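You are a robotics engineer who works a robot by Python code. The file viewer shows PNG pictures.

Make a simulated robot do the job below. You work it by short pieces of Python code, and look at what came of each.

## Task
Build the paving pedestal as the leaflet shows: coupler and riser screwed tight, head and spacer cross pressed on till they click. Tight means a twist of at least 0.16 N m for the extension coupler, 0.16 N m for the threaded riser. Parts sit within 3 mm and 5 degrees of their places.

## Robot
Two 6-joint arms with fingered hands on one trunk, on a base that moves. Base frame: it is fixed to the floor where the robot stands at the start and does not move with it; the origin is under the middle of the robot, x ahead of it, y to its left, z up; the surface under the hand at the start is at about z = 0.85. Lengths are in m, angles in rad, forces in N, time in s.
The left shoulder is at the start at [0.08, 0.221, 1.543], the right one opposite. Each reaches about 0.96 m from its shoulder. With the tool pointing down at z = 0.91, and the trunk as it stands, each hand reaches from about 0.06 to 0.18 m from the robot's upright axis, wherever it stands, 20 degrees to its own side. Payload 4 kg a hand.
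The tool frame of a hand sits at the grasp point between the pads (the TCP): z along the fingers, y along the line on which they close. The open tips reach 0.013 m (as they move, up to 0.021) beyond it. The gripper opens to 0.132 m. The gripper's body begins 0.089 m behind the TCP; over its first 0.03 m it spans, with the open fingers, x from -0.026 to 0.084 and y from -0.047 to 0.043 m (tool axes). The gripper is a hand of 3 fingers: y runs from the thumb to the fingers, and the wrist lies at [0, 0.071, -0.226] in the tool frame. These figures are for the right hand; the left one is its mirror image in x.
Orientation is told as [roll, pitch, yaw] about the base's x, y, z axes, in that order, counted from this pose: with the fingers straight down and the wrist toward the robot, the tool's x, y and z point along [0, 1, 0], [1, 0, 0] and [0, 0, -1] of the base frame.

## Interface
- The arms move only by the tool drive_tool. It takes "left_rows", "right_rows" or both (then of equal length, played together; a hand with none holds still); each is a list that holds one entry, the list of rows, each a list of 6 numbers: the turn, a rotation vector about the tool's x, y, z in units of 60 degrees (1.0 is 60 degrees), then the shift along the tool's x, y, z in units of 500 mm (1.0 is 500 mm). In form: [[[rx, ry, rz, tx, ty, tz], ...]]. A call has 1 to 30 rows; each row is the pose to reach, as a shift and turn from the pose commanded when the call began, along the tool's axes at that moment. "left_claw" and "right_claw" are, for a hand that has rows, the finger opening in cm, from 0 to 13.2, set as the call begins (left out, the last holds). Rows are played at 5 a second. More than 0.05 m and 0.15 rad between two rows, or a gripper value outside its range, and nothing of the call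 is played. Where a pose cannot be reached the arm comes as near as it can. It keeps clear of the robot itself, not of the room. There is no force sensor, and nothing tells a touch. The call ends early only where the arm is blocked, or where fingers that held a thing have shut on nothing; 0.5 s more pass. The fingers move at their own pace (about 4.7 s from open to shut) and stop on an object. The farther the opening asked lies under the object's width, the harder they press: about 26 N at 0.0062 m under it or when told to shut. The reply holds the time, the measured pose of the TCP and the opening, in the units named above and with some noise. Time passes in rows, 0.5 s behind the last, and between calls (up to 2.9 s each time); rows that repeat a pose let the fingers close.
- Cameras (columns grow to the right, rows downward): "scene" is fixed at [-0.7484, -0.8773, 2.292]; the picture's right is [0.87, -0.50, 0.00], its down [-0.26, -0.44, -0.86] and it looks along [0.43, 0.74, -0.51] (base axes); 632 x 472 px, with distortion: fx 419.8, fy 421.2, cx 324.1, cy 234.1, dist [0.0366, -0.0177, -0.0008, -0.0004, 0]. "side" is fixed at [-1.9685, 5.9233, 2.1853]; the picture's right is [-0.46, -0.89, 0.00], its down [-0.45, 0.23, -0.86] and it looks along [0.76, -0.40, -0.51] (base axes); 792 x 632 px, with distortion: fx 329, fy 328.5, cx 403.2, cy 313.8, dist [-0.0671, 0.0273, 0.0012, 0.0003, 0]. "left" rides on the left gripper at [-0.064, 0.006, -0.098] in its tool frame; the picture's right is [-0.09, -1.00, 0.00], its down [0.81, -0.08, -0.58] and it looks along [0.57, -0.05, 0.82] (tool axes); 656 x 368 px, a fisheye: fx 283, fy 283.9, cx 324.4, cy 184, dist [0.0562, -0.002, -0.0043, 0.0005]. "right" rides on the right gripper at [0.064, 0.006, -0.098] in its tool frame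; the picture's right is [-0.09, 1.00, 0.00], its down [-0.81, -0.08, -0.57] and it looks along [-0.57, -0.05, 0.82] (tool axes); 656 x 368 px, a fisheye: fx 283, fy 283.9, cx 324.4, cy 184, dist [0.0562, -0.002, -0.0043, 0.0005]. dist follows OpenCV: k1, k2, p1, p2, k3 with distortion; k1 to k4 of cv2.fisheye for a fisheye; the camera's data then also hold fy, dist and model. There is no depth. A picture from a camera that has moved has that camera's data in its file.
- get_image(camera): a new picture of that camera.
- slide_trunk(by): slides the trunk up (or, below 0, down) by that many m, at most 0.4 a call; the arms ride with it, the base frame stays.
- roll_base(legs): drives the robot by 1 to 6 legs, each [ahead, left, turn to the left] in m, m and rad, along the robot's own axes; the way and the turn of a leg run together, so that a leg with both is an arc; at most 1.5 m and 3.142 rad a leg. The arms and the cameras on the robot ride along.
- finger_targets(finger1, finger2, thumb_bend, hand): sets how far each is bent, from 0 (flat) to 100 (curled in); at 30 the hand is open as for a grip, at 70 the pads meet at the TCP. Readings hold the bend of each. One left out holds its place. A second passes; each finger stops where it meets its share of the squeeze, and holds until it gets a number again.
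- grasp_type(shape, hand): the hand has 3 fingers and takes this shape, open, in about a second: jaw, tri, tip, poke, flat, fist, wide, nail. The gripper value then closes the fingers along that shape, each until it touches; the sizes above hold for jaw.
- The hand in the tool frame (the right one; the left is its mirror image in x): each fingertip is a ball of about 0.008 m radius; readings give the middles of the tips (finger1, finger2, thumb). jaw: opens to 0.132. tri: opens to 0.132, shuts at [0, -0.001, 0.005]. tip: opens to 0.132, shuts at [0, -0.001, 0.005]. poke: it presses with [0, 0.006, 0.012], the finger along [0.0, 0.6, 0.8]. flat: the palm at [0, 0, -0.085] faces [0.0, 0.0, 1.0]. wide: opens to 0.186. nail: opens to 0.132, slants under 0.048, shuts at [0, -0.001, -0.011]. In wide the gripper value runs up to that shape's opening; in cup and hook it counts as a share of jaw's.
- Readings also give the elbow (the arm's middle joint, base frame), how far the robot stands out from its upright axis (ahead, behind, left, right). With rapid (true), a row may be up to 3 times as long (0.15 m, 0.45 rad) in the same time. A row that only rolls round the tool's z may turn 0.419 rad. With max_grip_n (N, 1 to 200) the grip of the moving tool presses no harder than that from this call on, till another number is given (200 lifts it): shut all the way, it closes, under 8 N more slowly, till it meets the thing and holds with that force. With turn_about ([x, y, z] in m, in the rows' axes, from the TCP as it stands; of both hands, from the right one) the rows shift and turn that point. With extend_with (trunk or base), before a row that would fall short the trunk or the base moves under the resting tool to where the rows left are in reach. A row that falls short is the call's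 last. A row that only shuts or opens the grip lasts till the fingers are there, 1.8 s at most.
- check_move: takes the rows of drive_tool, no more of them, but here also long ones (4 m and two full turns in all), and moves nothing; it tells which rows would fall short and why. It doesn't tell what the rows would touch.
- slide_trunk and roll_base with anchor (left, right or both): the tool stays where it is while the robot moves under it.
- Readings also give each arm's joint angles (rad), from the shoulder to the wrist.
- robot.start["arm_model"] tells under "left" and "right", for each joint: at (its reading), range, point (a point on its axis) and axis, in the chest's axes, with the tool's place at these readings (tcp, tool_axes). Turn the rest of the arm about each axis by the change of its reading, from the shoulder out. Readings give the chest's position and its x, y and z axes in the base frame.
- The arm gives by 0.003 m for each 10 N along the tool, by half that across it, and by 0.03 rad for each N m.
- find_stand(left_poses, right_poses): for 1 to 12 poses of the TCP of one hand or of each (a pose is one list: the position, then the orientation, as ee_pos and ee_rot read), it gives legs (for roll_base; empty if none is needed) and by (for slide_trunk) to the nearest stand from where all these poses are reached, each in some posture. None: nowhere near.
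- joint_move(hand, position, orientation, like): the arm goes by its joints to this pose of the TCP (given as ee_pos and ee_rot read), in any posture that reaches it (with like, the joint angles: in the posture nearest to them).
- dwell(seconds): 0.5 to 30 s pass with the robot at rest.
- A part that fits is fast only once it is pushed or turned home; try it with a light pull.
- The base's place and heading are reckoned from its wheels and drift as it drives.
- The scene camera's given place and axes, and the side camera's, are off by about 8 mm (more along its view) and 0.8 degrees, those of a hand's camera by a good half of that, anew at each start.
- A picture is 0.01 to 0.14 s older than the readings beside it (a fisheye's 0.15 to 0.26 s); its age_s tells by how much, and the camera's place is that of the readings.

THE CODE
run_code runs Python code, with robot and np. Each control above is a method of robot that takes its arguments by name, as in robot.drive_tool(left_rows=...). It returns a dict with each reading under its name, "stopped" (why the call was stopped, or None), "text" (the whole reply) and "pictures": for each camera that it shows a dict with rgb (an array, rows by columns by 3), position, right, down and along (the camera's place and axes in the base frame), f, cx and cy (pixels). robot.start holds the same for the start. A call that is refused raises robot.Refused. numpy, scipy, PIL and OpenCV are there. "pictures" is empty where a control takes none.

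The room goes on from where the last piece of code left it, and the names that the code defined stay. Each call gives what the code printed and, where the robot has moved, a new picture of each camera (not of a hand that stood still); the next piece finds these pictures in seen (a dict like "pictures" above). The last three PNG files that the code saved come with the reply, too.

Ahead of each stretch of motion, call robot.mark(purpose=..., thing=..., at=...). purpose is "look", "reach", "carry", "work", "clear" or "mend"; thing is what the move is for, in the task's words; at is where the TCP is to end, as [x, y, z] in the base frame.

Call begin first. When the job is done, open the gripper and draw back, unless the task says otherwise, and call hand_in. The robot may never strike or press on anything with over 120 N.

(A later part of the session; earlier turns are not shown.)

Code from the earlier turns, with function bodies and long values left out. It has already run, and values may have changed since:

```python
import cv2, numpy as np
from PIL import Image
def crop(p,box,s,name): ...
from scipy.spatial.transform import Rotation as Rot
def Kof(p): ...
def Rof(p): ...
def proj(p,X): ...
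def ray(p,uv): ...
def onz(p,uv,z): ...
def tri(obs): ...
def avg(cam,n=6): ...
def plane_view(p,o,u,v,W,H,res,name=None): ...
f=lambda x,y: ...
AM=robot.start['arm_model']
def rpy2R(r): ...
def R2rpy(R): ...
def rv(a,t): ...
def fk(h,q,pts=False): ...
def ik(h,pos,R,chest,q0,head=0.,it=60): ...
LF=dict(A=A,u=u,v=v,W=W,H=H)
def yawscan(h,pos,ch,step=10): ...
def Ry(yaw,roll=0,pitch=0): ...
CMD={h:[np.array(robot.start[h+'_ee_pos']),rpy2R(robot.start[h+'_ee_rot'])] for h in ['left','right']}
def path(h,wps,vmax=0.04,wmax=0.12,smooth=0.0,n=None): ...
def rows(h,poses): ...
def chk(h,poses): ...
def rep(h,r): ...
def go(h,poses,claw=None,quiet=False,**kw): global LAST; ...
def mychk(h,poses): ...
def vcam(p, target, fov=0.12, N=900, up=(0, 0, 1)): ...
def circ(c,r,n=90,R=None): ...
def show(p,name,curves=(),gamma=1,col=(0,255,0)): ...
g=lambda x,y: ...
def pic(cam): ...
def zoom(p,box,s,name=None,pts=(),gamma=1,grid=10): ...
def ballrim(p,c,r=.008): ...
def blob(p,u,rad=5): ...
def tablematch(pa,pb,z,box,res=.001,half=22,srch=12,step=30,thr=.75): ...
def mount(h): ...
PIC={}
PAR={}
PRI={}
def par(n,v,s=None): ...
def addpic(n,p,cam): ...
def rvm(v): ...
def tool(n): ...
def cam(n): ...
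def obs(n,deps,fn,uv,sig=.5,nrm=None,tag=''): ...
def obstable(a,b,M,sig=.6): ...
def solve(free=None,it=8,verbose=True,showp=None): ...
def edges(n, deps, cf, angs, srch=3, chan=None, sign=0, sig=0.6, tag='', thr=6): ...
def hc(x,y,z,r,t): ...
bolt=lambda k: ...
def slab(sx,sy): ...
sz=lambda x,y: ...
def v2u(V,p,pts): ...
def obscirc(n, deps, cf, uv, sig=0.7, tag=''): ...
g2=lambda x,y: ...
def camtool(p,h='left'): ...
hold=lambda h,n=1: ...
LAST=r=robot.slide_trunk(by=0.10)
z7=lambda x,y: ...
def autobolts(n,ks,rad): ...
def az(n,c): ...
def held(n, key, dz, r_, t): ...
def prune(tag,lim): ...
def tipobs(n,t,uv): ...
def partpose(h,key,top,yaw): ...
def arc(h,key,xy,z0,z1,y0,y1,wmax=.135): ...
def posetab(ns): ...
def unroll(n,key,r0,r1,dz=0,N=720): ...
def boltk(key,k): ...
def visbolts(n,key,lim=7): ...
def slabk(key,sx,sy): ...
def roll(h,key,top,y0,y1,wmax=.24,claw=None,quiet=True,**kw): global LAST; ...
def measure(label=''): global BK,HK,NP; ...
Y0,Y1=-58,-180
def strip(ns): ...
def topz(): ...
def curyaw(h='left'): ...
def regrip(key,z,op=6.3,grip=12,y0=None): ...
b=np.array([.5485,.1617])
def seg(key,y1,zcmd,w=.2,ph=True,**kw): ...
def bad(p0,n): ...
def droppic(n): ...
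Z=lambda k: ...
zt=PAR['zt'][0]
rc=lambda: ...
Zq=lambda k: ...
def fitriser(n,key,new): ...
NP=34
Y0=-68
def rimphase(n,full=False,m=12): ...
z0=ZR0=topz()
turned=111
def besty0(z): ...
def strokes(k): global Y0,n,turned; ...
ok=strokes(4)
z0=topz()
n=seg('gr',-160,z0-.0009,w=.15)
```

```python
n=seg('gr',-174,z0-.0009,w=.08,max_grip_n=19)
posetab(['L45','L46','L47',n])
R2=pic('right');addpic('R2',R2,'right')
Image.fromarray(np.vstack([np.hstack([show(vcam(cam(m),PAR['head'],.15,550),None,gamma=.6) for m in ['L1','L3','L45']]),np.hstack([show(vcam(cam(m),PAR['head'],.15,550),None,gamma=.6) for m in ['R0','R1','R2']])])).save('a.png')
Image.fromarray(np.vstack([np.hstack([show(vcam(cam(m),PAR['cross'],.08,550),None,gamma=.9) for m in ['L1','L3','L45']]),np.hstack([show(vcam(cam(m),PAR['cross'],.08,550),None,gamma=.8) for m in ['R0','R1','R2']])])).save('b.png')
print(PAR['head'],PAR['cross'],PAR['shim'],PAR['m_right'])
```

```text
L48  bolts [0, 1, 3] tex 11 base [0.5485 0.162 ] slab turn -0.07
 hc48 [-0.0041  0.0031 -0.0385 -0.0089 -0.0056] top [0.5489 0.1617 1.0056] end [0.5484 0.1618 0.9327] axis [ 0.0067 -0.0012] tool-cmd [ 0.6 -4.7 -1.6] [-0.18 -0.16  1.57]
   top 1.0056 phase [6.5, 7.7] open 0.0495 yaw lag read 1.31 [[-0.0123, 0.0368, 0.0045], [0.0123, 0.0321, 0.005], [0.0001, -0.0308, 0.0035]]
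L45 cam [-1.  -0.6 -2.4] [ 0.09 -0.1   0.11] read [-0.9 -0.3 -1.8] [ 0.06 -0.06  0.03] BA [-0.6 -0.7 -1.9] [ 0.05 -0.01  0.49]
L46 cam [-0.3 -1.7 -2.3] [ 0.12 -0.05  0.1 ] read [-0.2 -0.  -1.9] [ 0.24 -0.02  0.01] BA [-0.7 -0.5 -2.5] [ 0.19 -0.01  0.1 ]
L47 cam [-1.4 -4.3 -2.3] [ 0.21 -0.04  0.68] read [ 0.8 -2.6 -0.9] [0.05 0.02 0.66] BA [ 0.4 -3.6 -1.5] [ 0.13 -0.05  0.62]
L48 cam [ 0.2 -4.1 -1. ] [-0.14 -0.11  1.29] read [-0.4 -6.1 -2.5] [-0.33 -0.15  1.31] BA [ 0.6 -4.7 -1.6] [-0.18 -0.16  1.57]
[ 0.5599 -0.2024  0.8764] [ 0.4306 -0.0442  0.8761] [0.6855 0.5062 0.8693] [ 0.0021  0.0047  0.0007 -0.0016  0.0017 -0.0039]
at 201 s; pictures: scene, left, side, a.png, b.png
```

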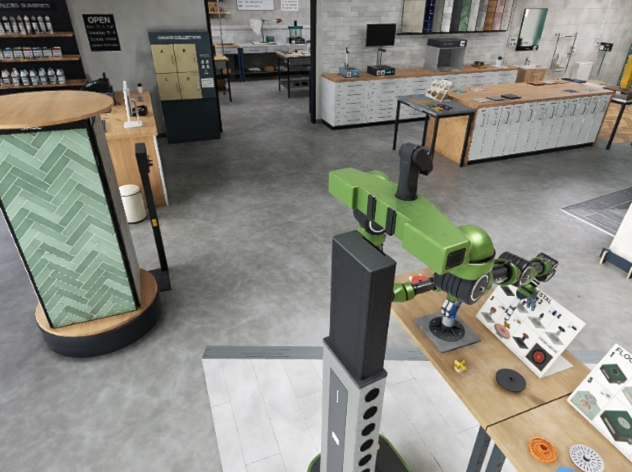

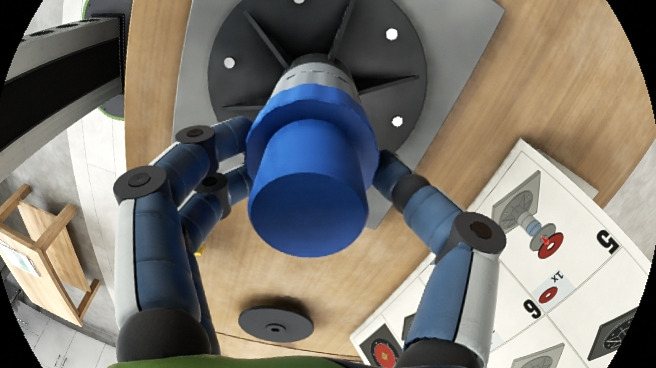

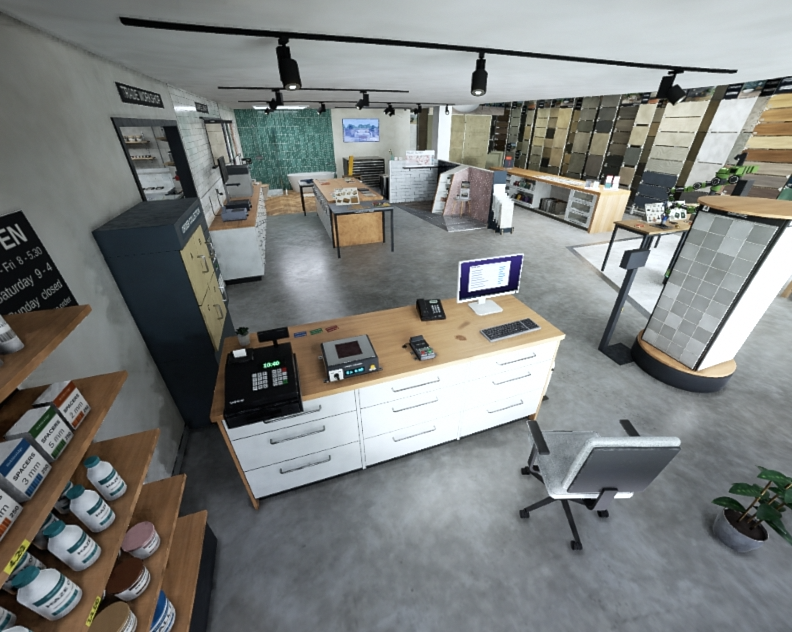

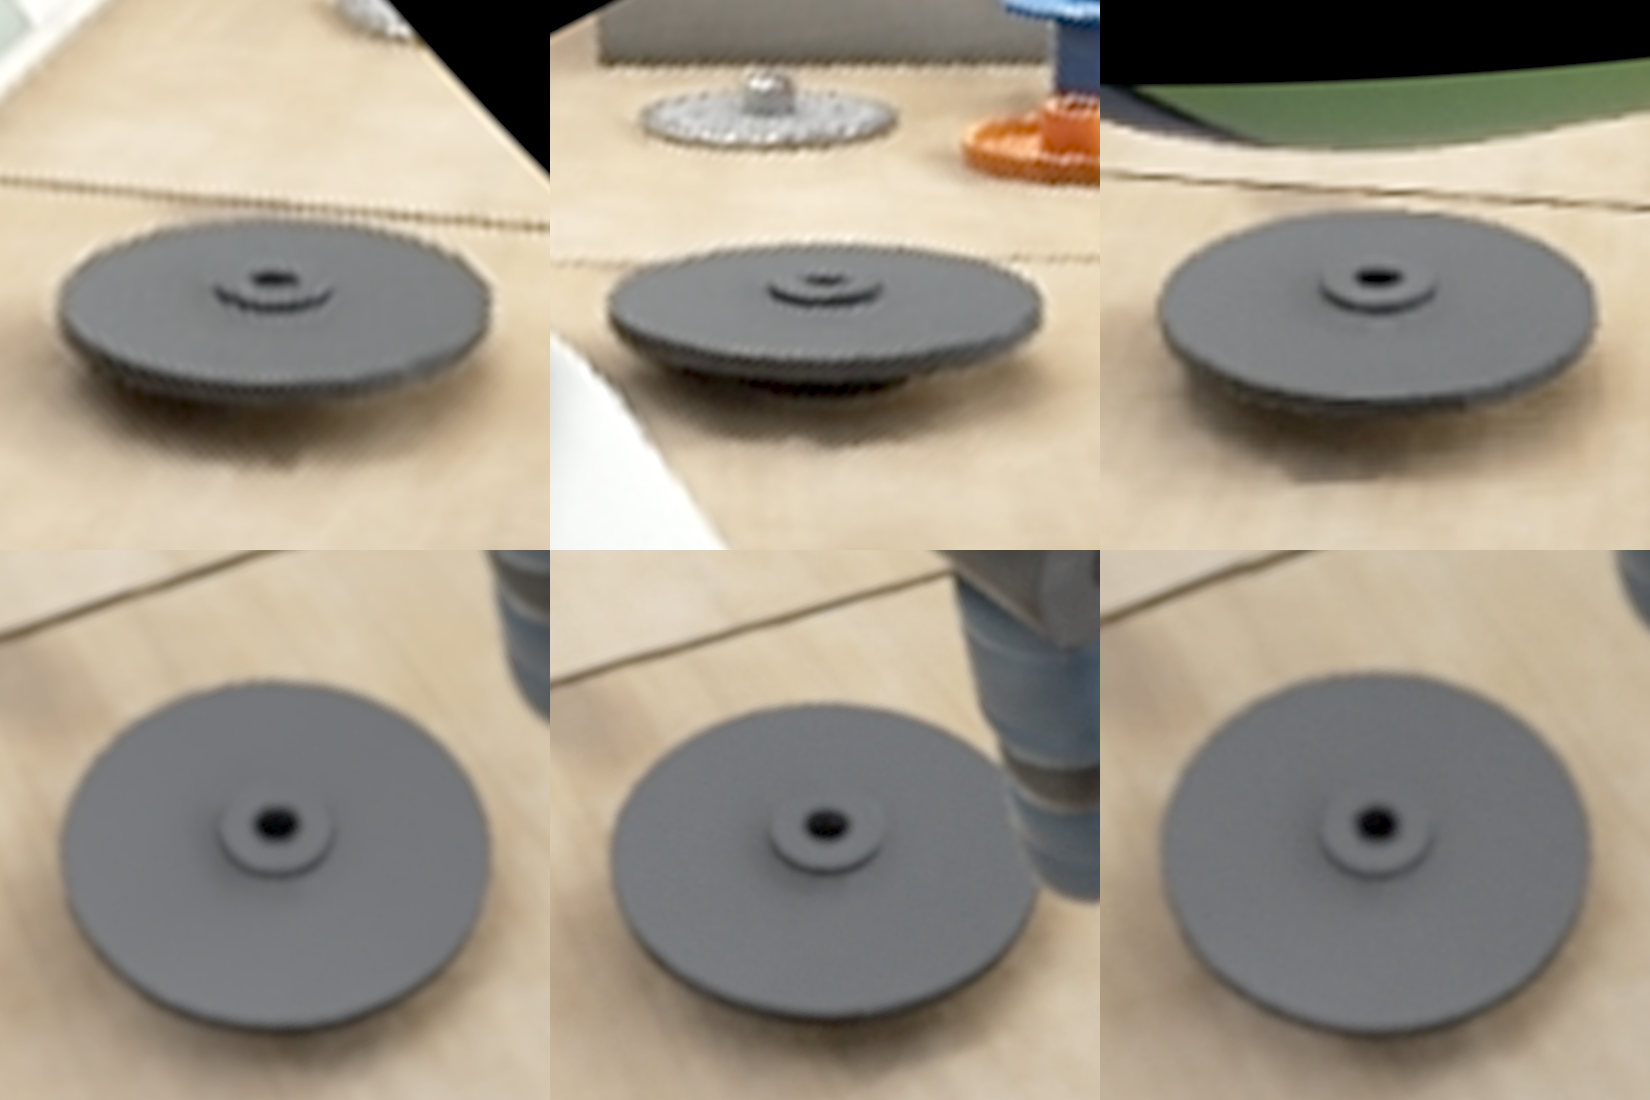

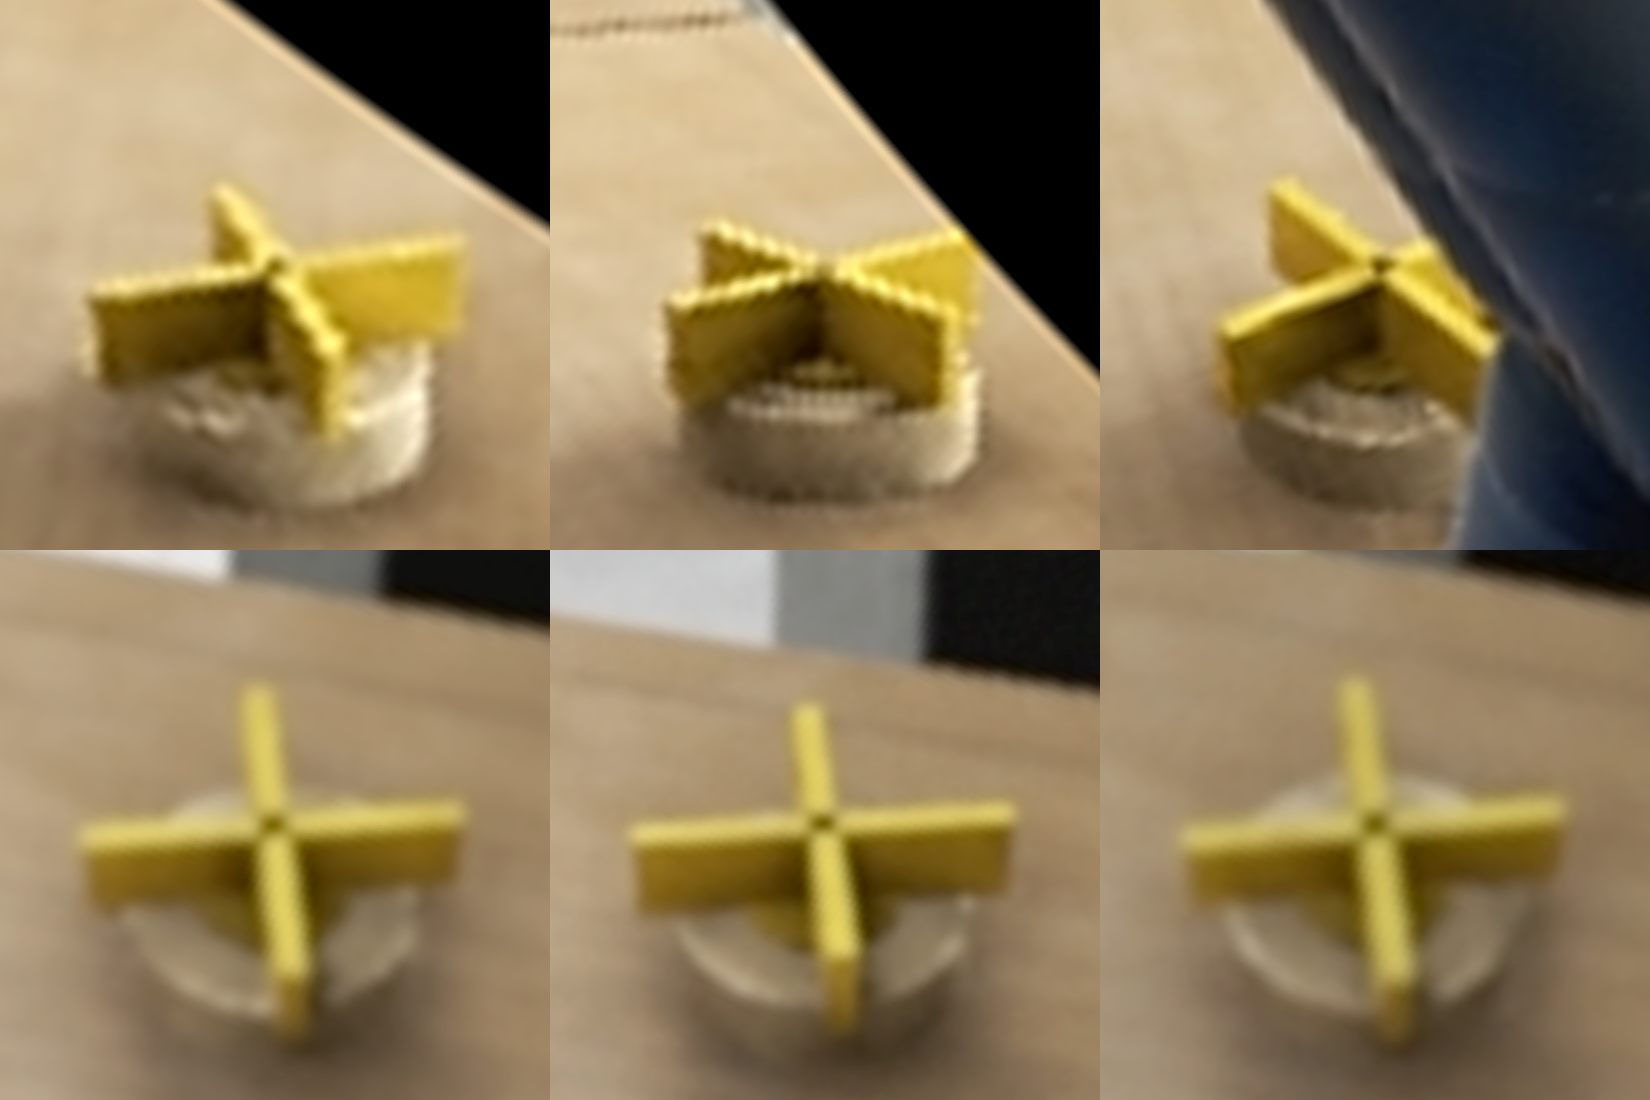

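```python
ZR=1.0056;AX=np.array([.5486,.1615])
for i in [34,36,37,38,39,40,41,42,43,44,46,47]:
    droppic('L%d'%i)
for k in list(PAR):
    if (k.startswith('hc') or k[0]=='b') and k[-2:].isdigit() and int(k[-2:])>33 and int(k[-2:]) not in(35,45,48): PAR.pop(k);PRI.pop(k,None)
for a_,b_ in [('R0','R2'),('L10','R0'),('L10','R1'),('L45','R1'),('L45','R2'),('L45','L10'),('L35','R0'),('L48','R0')]:
    M=tablematch(cam(a_),cam(b_),zt,(.3,.78,-.35,.08),thr=.7,step=24,half=16,srch=8);print(a_,b_,len(M));obstable(a_,b_,M,.8)
def vobs(nm,n,fov,uv,sig=.4):
    C=cam(n);V=vcam(C,PAR[nm],fov,550);obs(n,[nm],lambda:PAR[nm],v2u(V,C,[uv])[0],sig)
vobs('head','L45',.15,(278,277));vobs('head','R1',.15,(277,274));vobs('head','R2',.15,(277,274))
vobs('cross','L45',.08,(283,264));vobs('cross','R1',.08,(272,272));vobs('cross','R2',.08,(276,272));vobs('cross','L3',.08,(272,272),.6)
par('hd',[.005,.0585,.006],[.002,.003,.002]) # boss height, disc radius, disc thickness
par('sd',[.055,.016,.003],[.003,.003,.002])
for k in range(2):
    for n in ['R0','R1','R2','L1','L45','L48','L3']:
        a_=az(n,PAR['head'])
        edges(n,['head','hd'],lambda t:hc(*PAR['head'][:2],PAR['head'][2]-PAR['hd'][0],PAR['hd'][1],t),a_+np.r_[(130 if n=='R1' else 100):261:10],3,[.33]*3,1,tag='hrim')
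        if n[0]=='R': edges(n,['head','hd'],lambda t:hc(*PAR['head'][:2],PAR['head'][2]-PAR['hd'][0]-PAR['hd'][2],PAR['hd'][1],t),a_+np.r_[-70:71:10],2,[1,0,-1],1,tag='hrim2',thr=2,sig=1)
    for n in ['L1','L2','L32','L6']:
        a_=az(n,PAR['shim'])
        edges(n,['shim','sd'],lambda t:hc(*PAR['shim'],PAR['sd'][0],t),a_+np.r_[100:261:10],3,[0,1,0],1,tag='srim')
        edges(n,['shim','sd'],lambda t:hc(*PAR['shim'],PAR['sd'][1],t),a_+np.r_[-80:81:20],3,[1,0,0],1,tag='shole')
        edges(n,['shim','sd'],lambda t:hc(*PAR['shim'][:2],PAR['shim'][2]-PAR['sd'][2],PAR['sd'][0],t),a_+np.r_[-70:71:10],3,[-1,1,0],1,tag='srim2')
    solve(showp=['m_left','m_right','zt','base','head','hd','shim','sd','cross'],verbose=k==1,it=4)
zt=PAR['zt'][0];sh=PAR['shim']
Image.fromarray(np.hstack([plane_view(cam(n),[sh[0]+.1,sh[1]+.1,sh[2]-PAR['sd'][2]],[0,-1,0],[-1,0,0],.2,.2,.0003) for n in ['L1','L2','L32']])).save('a.png')
Image.fromarray(np.hstack([show(vcam(cam(n),sh,.19,660),None) for n in ['L2','L32','L33']])).save('b.png')
```

```text
R0 R2 80
L10 R0 5
L10 R1 4
L45 R1 42
L45 R2 54
L45 L10 0
L35 R0 38
L48 R0 39
m_left [-0.0033 -0.0031 -0.008  -0.0004  0.0059  0.0017] +- [0.4 0.3 0.9 0.6 0.7 1.4]
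m_right [ 0.0031  0.005  -0.0007  0.0019  0.0051 -0.0083] +- [0.9 0.9 1.2 2.5 2.5 1.9]
zt [0.8493] +- [0.9]
base [0.5482 0.162 ] +- [0.3 0.3]
head [ 0.5593 -0.2016  0.8767] +- [0.7 0.9 1. ]
cross [ 0.4295 -0.0436  0.878 ] +- [0.7 0.7 1. ]
shim [0.686  0.5066 0.8707] +- [0.5 0.5 0.9]
hd [0.0047 0.0593 0.0046] +- [0.4 0.3 0.9]
sd [0.0582 0.0172 0.0029] +- [0.2 0.2 0.5]
rms [('slab', 'L1', 2.0), ('slab', 'L2', 1.4), ('bolt', 'L3', 1.7), ('cout', 'L3', 1.6), ('vee', '', 2.3), ('sin', 'L3', 1.4), ('rcol', 'L7', 1.4), ('rcol', 'L33', 1.8), ('rcol', 'L35', 1.7), ('rcol', 'L45', 1.4), ('rcolb', 'L45', 1.9), ('rcol', 'L48', 1.7), ('rcolb', 'L48', 1.4), ('hrim', 'L1', 1.6), ('srim', 'L1', 1.9), ('srim', 'L2', 1.4)]
at 201 s; pictures: a.png, b.png
```

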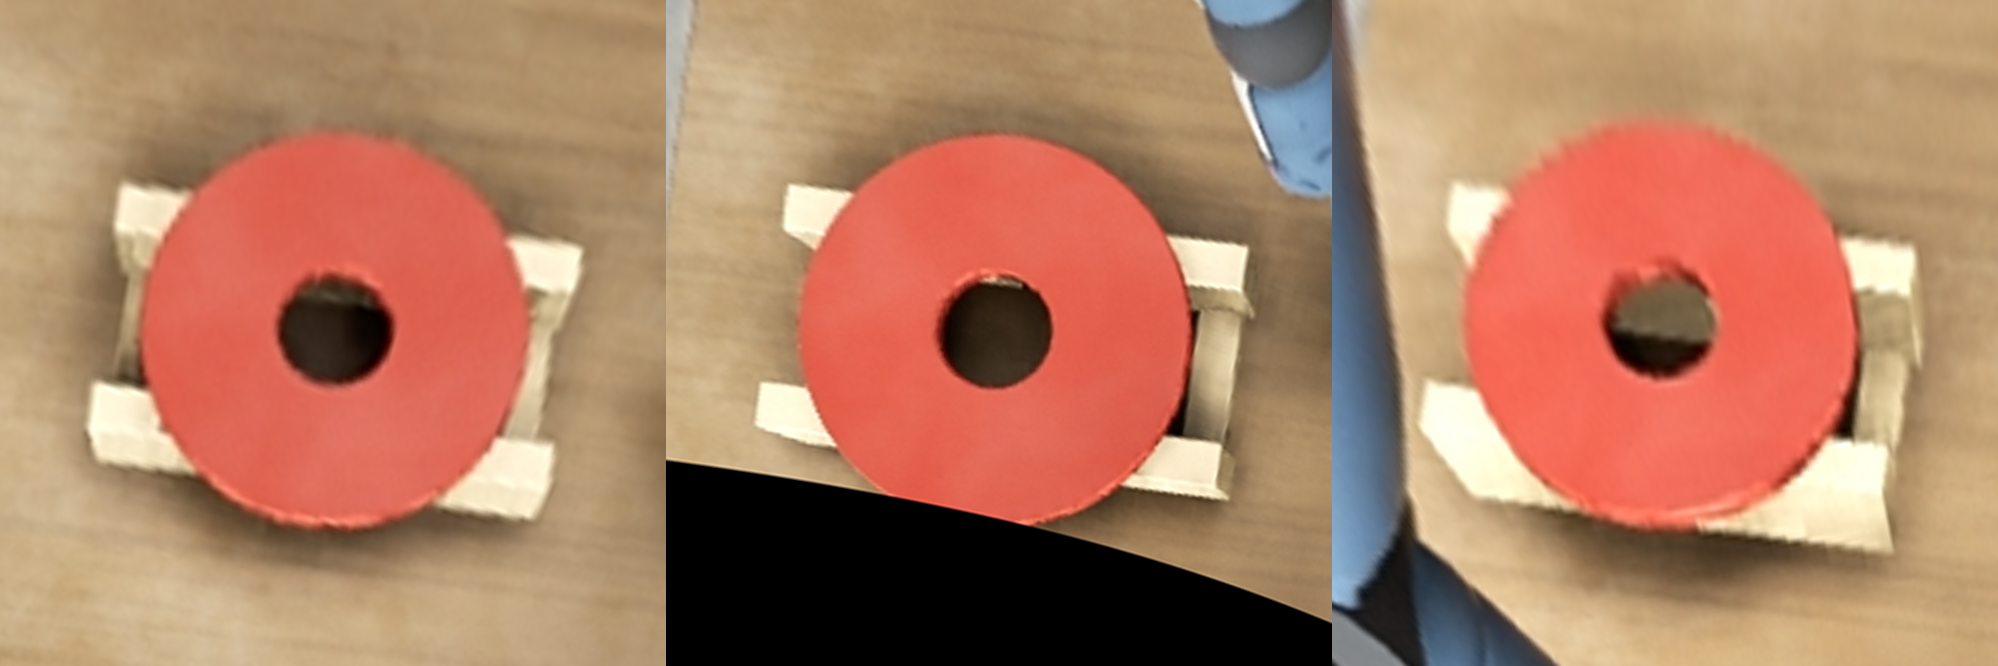

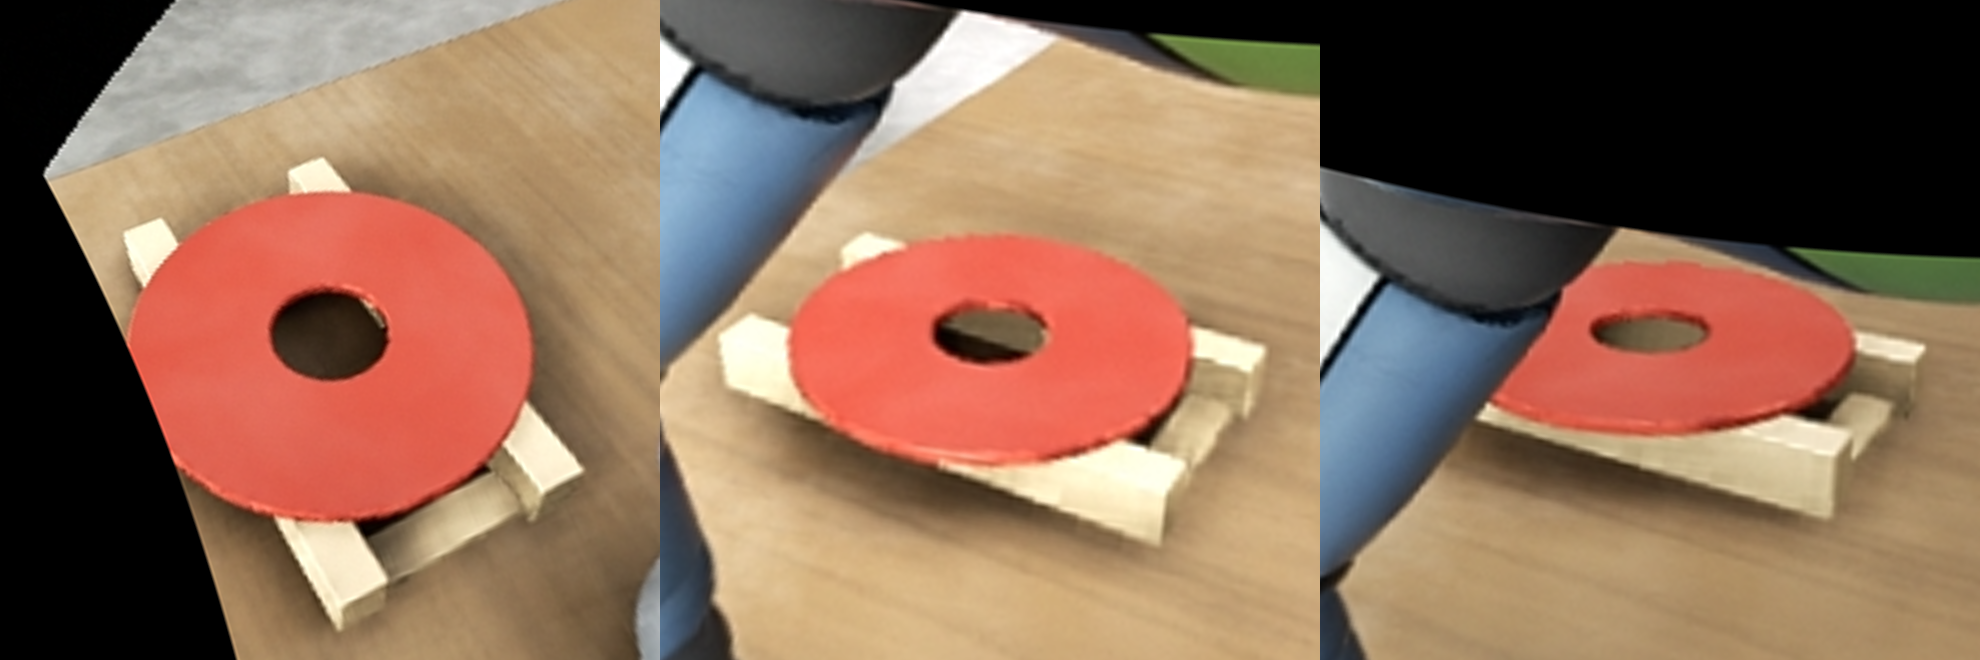

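```python
def jpath(h,target,n,qguess=None):
    ch=np.array(LAST['chest position']);q0,e,_=ik(h,*CMD[h],ch,LAST[h+'_joint angles']);q1,e1,m=ik(h,*target,ch,q0 if qguess is None else qguess);print('ik',e,e1,m,q1)
    def F(q):
        x,T=fk(h,q);u_,_,vt=np.linalg.svd(T);return x+ch,u_@vt
    x0,T0=F(q0);x1,T1=F(q1);d0=CMD[h][0]-x0;d1=target[0]-x1;r0=Rot.from_matrix(CMD[h][1]@T0.T).as_rotvec();r1=Rot.from_matrix(target[1]@T1.T).as_rotvec()
    t_=np.linspace(0,1,1001);vel=np.minimum(1,np.minimum(t_,1-t_)/0.2);c_=np.r_[0,np.cumsum((vel[1:]+vel[:-1])/2)];c_/=c_[-1];out=[]
    for s in np.interp(np.arange(1,n+1)/n,t_,c_):
        q_=q0+(q1-q0)*s;q_[5]+=0.05*np.sin(np.pi*s)**.5 if s<1 else 0
        x,T=F(q_);out.append((x+d0*(1-s)+d1*s,rvm(r0*(1-s)+r1*s)@T))
    return out
def leafdist(h,poses):
    s=1 if h=='right' else -1;pts=np.array([[s*x,y,z] for x,y,z in [(.02,.085,.013),(-.02,.085,.013),(0,-.085,.013),(.028,.09,-.05),(0,-.09,-.05),(.09,.04,-.085),(.09,-.04,-.085),(.09,0,-.14),(0,.13,-.2)]])
    nrm=np.cross(LF['v'],LF['u']);nrm*=-np.sign(nrm[0]);A_=PAR['lfr'];o=[]
    for p,R in poses:
        X=p+pts@R.T-A_;a_=X@LF['u'];c_=X@LF['v'];o.append(np.sqrt((X@nrm)**2+(a_-np.clip(a_,0,.42))**2+(c_-np.clip(c_,0,.3))**2).min())
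    return np.round(o,3)
print(CMD['right'][0],LAST['right_ee_pos'],LAST['chest position'])
hd=PAR['head'].copy();sh=PAR['shim'].copy();cr=PAR['cross'].copy();chn=np.array([.005,.001,1.577])
for dz in [-.12,-.14,-.16]:
    c_=chn+[0,0,dz];print(dz,ik('left',[*sh[:2],.872],Ry(-97.6),c_,[.3,.8,0,.6,-.6,-1,-2]))
    print(' L ped ',yawscan('left',[*AX,1.05],c_));
c_=chn+[0,0,-.15]
for nm,p_ in [('head',[*hd[:2],.874]),('head up',[*hd[:2],1.0]),('mid',[.55,0,1.06]),('ped',[*AX,1.06]),('ped',[*AX,1.01]),('cross',[*cr[:2],.875]),('cross up',[*cr[:2],1.0])]: print(nm.ljust(9),yawscan('right',p_,c_))
p0=CMD['left'][0]
pl=path('left',[(p0+[0,0,.085],Ry(-170)),([sh[0],sh[1],1.085],Ry(-97.6))],vmax=.03,smooth=1)
pr=jpath('right',(np.array([*hd[:2],1.085]),Ry(-110)),len(pl),[0,.3,0,1.5,.6,-1.7,1.9])
print(leafdist('right',pr),leafdist('left',pl));print(np.array([np.r_[p,np.degrees(R2rpy(R))] for p,R in pr]).round(2))
print(robot.check_move(left_rows=rows('left',pl),right_rows=rows('right',pr))['text'])
```

```text
[ 0.6782 -0.0808  1.1031] [0.6769, -0.0838, 1.1035] [0.0051, -0.0022, 1.5787]
-0.12 (array([ 0.3502,  1.0421,  0.    ,  0.0349, -0.8111, -0.8815, -1.5848]), np.float64(0.008411152710280584), np.float64(0.0))
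 L ped  ...|#######..|.........|.........|#######..|..
-0.14 (array([ 0.3498,  0.9057,  0.    ,  0.3659, -0.7215, -1.0373, -1.7495]), np.float64(4.188420278608922e-05), np.float64(0.33097225725442336))
 L ped  ...|######...|.........|.........|#######..|..
-0.16 (array([ 0.3498,  0.8355,  0.    ,  0.5653, -0.6777, -1.1364, -1.8435]), np.float64(1.2120328523539055e-05), np.float64(0.5304158455992668))
 L ped  ...|######...|.........|.........|.######..|..
head      ...|#########|##.......|.......##|########.|..
head up   ...|.#######.|.........|.........|########.|..
mid       ...|...######|#........|.........|...######|#.
ped       ...|....#####|####.....|.........|...######|##
ped       ...|....#####|#####....|.........|..#######|##
cross     ...|...######|###......|.........|.########|##
cross up  ...|...######|#........|.........|....#####|#.
ik 0.017209718214471776 5.168338023347498e-05 0.3029089340531932 [ 0.0927  0.2349  0.      1.7121  0.6757 -1.7042  2.0059]
[0.075 0.068 0.058 0.045 0.034 0.028 0.026 0.029 0.035 0.045 0.059 0.077 0.099 0.123 0.142 0.158 0.174 0.187 0.195 0.199] [0.152 0.158 0.167 0.178 0.187 0.194 0.202 0.215 0.233 0.254 0.276 0.271 0.269 0.27  0.274 0.282 0.291 0.3   0.306 0.308]
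[[   0.68   -0.08    1.1    -0.19   -0.63   -0.91]
 [   0.69   -0.09    1.1    -0.66   -2.12   -3.52]
 [   0.7    -0.09    1.09   -1.28   -4.27   -7.89]
 [   0.71   -0.1     1.08   -1.8    -6.92  -14.07]
 [   0.72   -0.12    1.07   -1.9    -9.53  -21.28]
 [   0.72   -0.13    1.07   -1.55  -11.66  -28.64]
 [   0.72   -0.14    1.06   -0.84  -13.28  -36.12]
 [   0.72   -0.15    1.06    0.14  -14.35  -43.67]
 [   0.71   -0.16    1.05    1.25  -14.83  -51.23]
 [   0.71   -0.17    1.05    2.37  -14.75  -58.73]
 [   0.69   -0.18    1.05    3.38  -14.11  -66.09]
 [   0.68   -0.19    1.05    4.18  -12.96  -73.25]
 [   0.67   -0.2     1.05    4.67  -11.38  -80.16]
 [   0.65   -0.2     1.06    4.77   -9.42  -86.78]
 [   0.63   -0.2     1.06    4.43   -7.18  -93.12]
 [   0.61   -0.2     1.07    3.62   -4.74  -99.16]
 [   0.59   -0.2     1.07    2.47   -2.54 -104.2 ]
 [   0.57   -0.2     1.08    1.37   -1.   -107.62]
 [   0.56   -0.2     1.08    0.51   -0.15 -109.54]
 [   0.56   -0.2     1.08    0.      0.   -110.  ]]
every row is in reach
left fingertips at the last pose, as now bent (base frame): [[0.668, 0.472, 1.079], [0.692, 0.473, 1.079], [0.689, 0.537, 1.081]]
right fingertips at the last pose, as now bent (base frame): [[0.541, -0.277, 1.08], [0.518, -0.269, 1.08], [0.58, -0.133, 1.081]]
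at 201 s; pictures: scene, side
```

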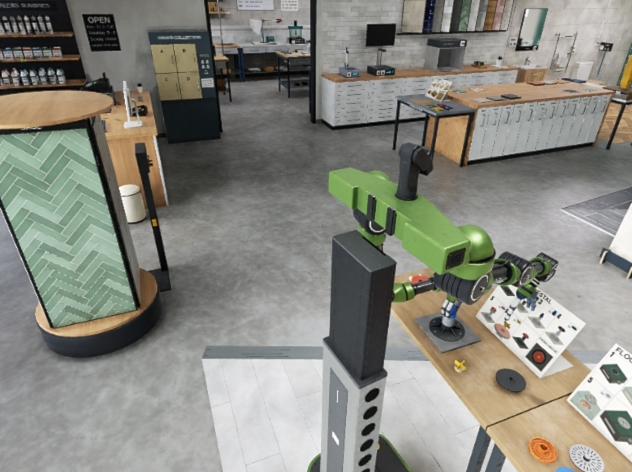

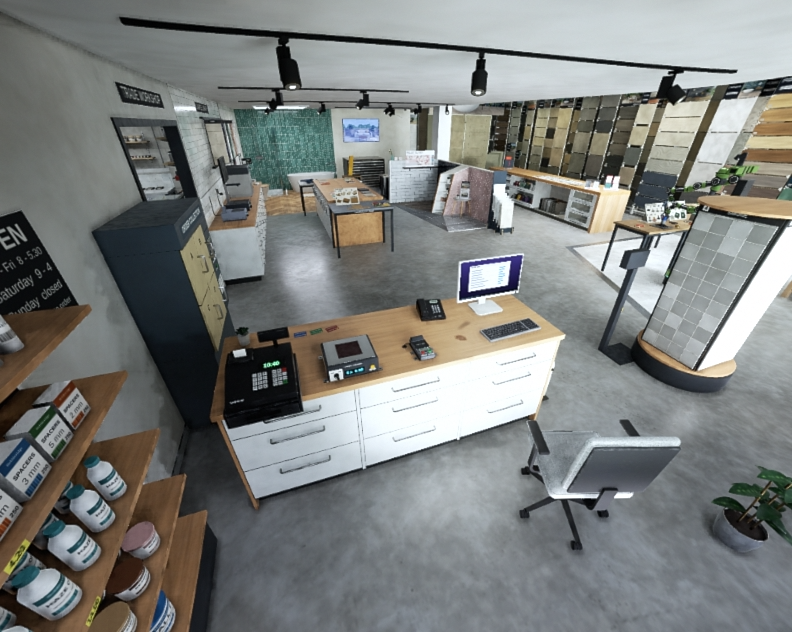

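```python
def go2(pl,pr,**kw):
    global LAST
    LAST=r=robot.drive_tool(left_rows=rows('left',pl),right_rows=rows('right',pr),**kw)
    CMD['left']=[pl[-1][0].copy(),pl[-1][1].copy()];CMD['right']=[pr[-1][0].copy(),pr[-1][1].copy()];rep('left',r);rep('right',r)
    if r['stopped']:print(r['text'])
    return r
def ease(n):
    t_=np.linspace(0,1,1001);vel=np.minimum(1,np.minimum(t_,1-t_)/0.2);c_=np.r_[0,np.cumsum((vel[1:]+vel[:-1])/2)];return np.interp(np.arange(1,n+1)/n,t_,c_/c_[-1])
YH=-108
for A_ in [8,11,14,17]:
    pr=[(CMD['right'][0]+(np.array([*hd[:2],1.085])-CMD['right'][0])*s**1.3,Ry(YH*s,0,-A_*np.sin(np.pi*s**.75))) for s in ease(len(pl))]
    t_=robot.check_move(left_rows=rows('left',pl),right_rows=rows('right',pr))['text'];print(A_,t_[:150],leafdist('right',pr).min())
    if 'fall short' not in t_:break
if 'fall short' not in t_ and leafdist('right',pr).min()>.04:
    robot.mark(purpose='clear',thing='threaded riser',at=[.55,.162,1.05])
    go('left',hold('left'),claw=6.4,quiet=True)
    robot.mark(purpose='reach',thing='head',at=[float(hd[0]),float(hd[1]),.873])
    r=go2(pl,pr,left_claw=13.2)
    addpic('R3',pic('right'),'right');addpic('L50',pic('left'),'left')
```

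```text
8 right hand would fall short: row 2, 3, 4, 5, 6, 7, 8, 9, 10, 11, 12, 13, 14, 15, 16, 17, 18, 19, 20 (row 2: joint 5 at its end (1 is at the shoulder); 0.079
11 right hand would fall short: row 2, 3, 4, 5, 6, 7, 8, 9, 10, 11, 12, 13, 14, 15, 16, 17, 18, 19, 20 (row 2: joint 3 at its end (1 is at the shoulder); 0.08
14 right hand would fall short: row 2, 3, 4, 5, 6, 7, 8, 9, 10, 11, 12, 13, 14, 15, 16, 17, 18, 19, 20 (row 2: joint 3 at its end (1 is at the shoulder); 0.08
17 right hand would fall short: row 2, 3, 4, 5, 6, 7, 8, 9, 10, 11, 12, 13, 14, 15, 16, 17, 18, 19, 20 (row 2: joint 3 at its end (1 is at the shoulder); 0.08
at 201 s; pictures: scene, side
```

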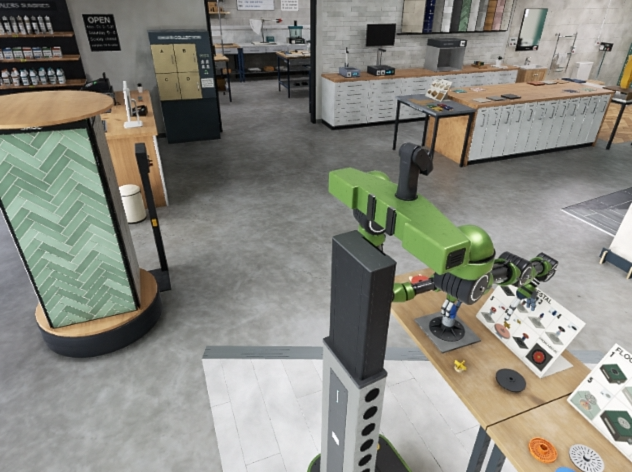

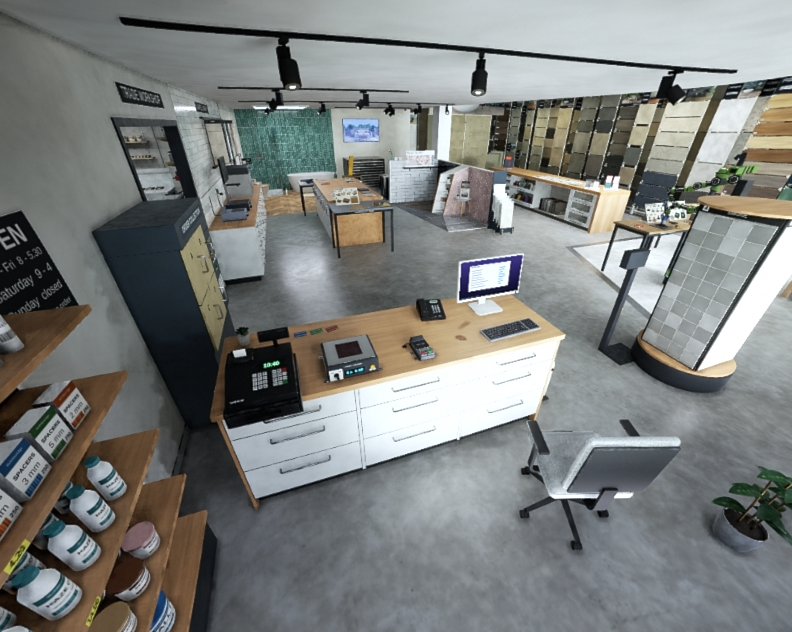

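```python
def jpath(h,target,n,qguess,ex,lift=0):
    ch=np.array(LAST['chest position']);rg=np.array(AM[h]['range']);q0=np.clip(LAST[h+'_joint angles'],rg[:,0],rg[:,1]);q1,e1,m=ik(h,*target,ch,qguess)
    def F(q):
        x,T=fk(h,q);u_,_,vt=np.linalg.svd(T);return x+ch,u_@vt
    x0,T0=F(q0);x1,T1=F(q1);d0=CMD[h][0]-x0;d1=target[0]-x1;r0=Rot.from_matrix(CMD[h][1]@T0.T).as_rotvec();r1=Rot.from_matrix(target[1]@T1.T).as_rotvec();out=[]
    for s in ease(n):
        q_=q0+(q1-q0)*(s+np.array(ex)*s*(1-s));q_[5]+=0.04*abs(np.sin(np.pi*s))**.5 if s<1 else 0
        x,T=F(q_);out.append((x+d0*(1-s)+d1*s,rvm(r0*(1-s)+r1*s)@T))
    return out
res=[]
for e1 in [0,.3,.6]:
  for e3 in [-.3,0,.3,.6]:
    for e4 in [0,.5,1]:
      for e5 in [-1,-.5]:
        pr=jpath('right',(np.array([*hd[:2],1.085]),Ry(YH)),len(pl),[0,.3,0,1.5,.6,-1.7,1.9],[0,e1,0,e3,e4,e5,0])
        X=np.array([p for p,_ in pr]);res.append((leafdist('right',pr).min(),np.linalg.norm(np.diff(X,axis=0),axis=1).sum(),e1,e3,e4,e5))
res.sort(key=lambda t:t[1]-3*t[0]);print(np.array(res[:5]))
_,_,e1,e3,e4,e5=res[0]
pr=jpath('right',(np.array([*hd[:2],1.085]),Ry(YH)),len(pl),[0,.3,0,1.5,.6,-1.7,1.9],[0,e1,0,e3,e4,e5,0])
print(np.array([np.r_[p,np.degrees(R2rpy(R))] for p,R in pr]).round(2)[::2],max(Rot.from_matrix(pr[i][1]@pr[i+1][1].T).magnitude() for i in range(len(pr)-1)))
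print(robot.check_move(left_rows=rows('left',pl),right_rows=rows('right',pr))['text'])
```

```text
[[ 0.058   0.2319  0.     -0.3     1.     -1.    ]
 [ 0.052   0.2186  0.      0.      1.     -1.    ]
 [ 0.051   0.2176  0.6     0.6     1.     -1.    ]
 [ 0.051   0.2183  0.3     0.3     1.     -1.    ]
 [ 0.056   0.2357  0.3     0.      1.     -1.    ]]
[[   0.68   -0.08    1.1    -0.03   -0.16   -0.91]
 [   0.68   -0.09    1.08   -0.18   -0.7    -7.87]
 [   0.67   -0.1     1.06   -0.81   -1.1   -20.71]
 [   0.66   -0.12    1.04   -1.66   -1.51  -34.2 ]
 [   0.65   -0.14    1.03   -2.42   -2.05  -47.56]
 [   0.64   -0.15    1.03   -2.79   -2.61  -60.91]
 [   0.62   -0.17    1.03   -2.57   -2.92  -74.34]
 [   0.6    -0.18    1.05   -1.7    -2.57  -87.9 ]
 [   0.58   -0.2     1.07   -0.46   -1.22 -100.68]
 [   0.56   -0.2     1.08    0.11   -0.07 -107.33]] 0.11951284832847082
every row is in reach
left fingertips at the last pose, as now bent (base frame): [[0.668, 0.472, 1.079], [0.692, 0.473, 1.079], [0.689, 0.537, 1.081]]
right fingertips at the last pose, as now bent (base frame): [[0.543, -0.277, 1.08], [0.52, -0.27, 1.08], [0.578, -0.132, 1.081]]
at 201 s; pictures: scene, side
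```

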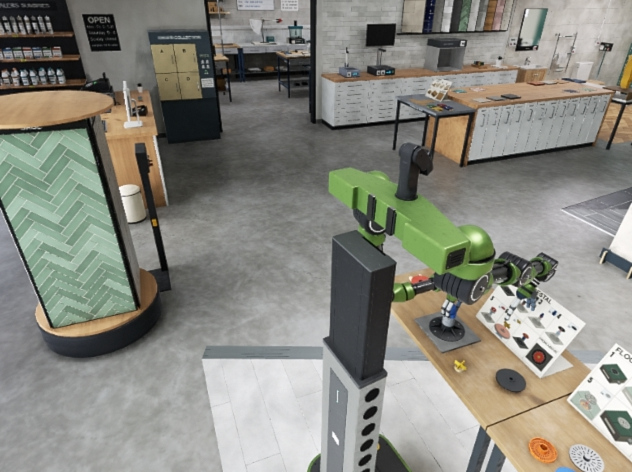

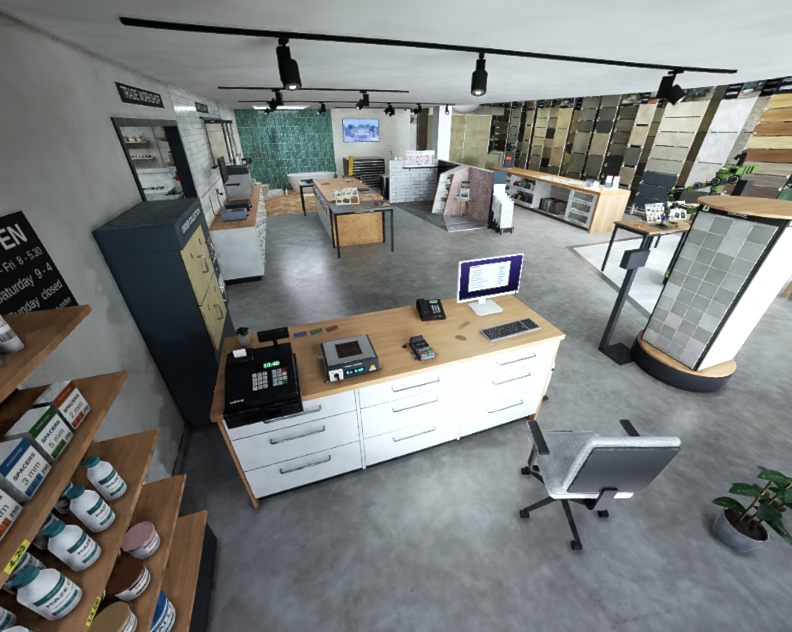

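```python
pr=jpath('right',(np.array([*hd[:2],1.06]),Ry(YH)),len(pl),[0,.3,0,1.5,.6,-1.7,1.9],[0,e1,0,e3,e4,e5,0])
t_=robot.check_move(left_rows=rows('left',pl),right_rows=rows('right',pr))['text'];print(t_[:100],leafdist('right',pr).min())
if 'fall short' not in t_ and leafdist('right',pr).min()>.04:
    robot.mark(purpose='clear',thing='threaded riser',at=[.55,.162,1.05])
    go('left',hold('left'),claw=6.4,quiet=True)
    robot.mark(purpose='reach',thing='head',at=[float(hd[0]),float(hd[1]),.873])
    r=go2(pl,pr,left_claw=13.2)
    addpic('R3',pic('right'),'right');addpic('L50',pic('left'),'left')
    if not r['stopped'] and np.linalg.norm(r['right_ee_pos']-CMD['right'][0])<.008:
        LAST=r=robot.slide_trunk(by=-0.15)
        for h in CMD: CMD[h][0][2]-=.15;rep(h,r)
        addpic('R4',pic('right'),'right');addpic('L51',pic('left'),'left')
        zoom(PIC['R4'],(0,0,656,368),2.4,'a.png',proj(cam('R4'),np.r_[circ(hd-[0,0,PAR['hd'][0]],PAR['hd'][1]),circ(hd,.006,30),[cr]]))
        zoom(PIC['L51'],(0,0,656,368),2.4,'b.png',proj(cam('L51'),np.r_[circ(sh,PAR['sd'][0]),circ(sh,PAR['sd'][1],30)]));
```

```text
every row is in reach
left fingertips at the last pose, as now bent (base frame): [[0.668, 0.472, 1. 0.058
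t 208.0 stopped None | pos [0.6847 0.5047 1.0835] rot [ -0.34   0.06 -97.46] open 0.1317 bend [30.0, 30.0, 29.0]
   meas-cmd mm [-1.3 -1.9 -1.5] deg [0.1  0.33 0.14] q [0.346, 0.761, 0.0, 0.864, -0.635, -1.312, -1.981] chest [0.0049, 0.0003, 1.5772]
   tips [[-0.0122, 0.0738, 0.0056], [0.0122, 0.0745, 0.0051], [0.0001, -0.0756, 0.0041]]
t 208.0 stopped None | pos [ 0.5536 -0.2011  1.0606] rot [   0.17    0.06 -108.  ] open 0.1318 bend [30.0, 30.0, 30.0]
   meas-cmd mm [-5.7  0.5  0.6] deg [ 0.   -0.18 -0.  ] q [0.11, 0.204, 0.0, 1.682, 0.688, -1.679, 1.923] chest [0.0049, 0.0003, 1.5772]
   tips [[0.0119, 0.0736, 0.0048], [-0.0118, 0.0745, 0.005], [-0.0002, -0.0753, 0.004]]
t 210.5 stopped None | pos [0.6847 0.5061 0.9353] rot [ -0.34   0.06 -97.46] open 0.1317 bend [30.0, 30.0, 29.0]
   meas-cmd mm [-1.3 -0.5  0.3] deg [0.1  0.33 0.14] q [0.347, 0.759, 0.0, 0.866, -0.635, -1.312, -1.981] chest [0.0035, 0.0007, 1.4264]
   tips [[-0.0122, 0.0738, 0.0056], [0.0122, 0.0745, 0.0051], [0.0001, -0.0756, 0.0041]]
t 210.5 stopped None | pos [ 0.555  -0.2036  0.9106] rot [   0.29    0.06 -108.  ] open 0.1318 bend [30.0, 30.0, 30.0]
   meas-cmd mm [-4.3 -2.   0.6] deg [-0.03 -0.29 -0.  ] q [0.112, 0.206, 0.0, 1.682, 0.688, -1.681, 1.923] chest [0.0035, 0.0007, 1.4264]
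   tips [[0.0119, 0.0736, 0.0048], [-0.0118, 0.0745, 0.005], [-0.0002, -0.0753, 0.004]]
at 210 s; pictures: scene, right, left, side, a.png, b.png
```

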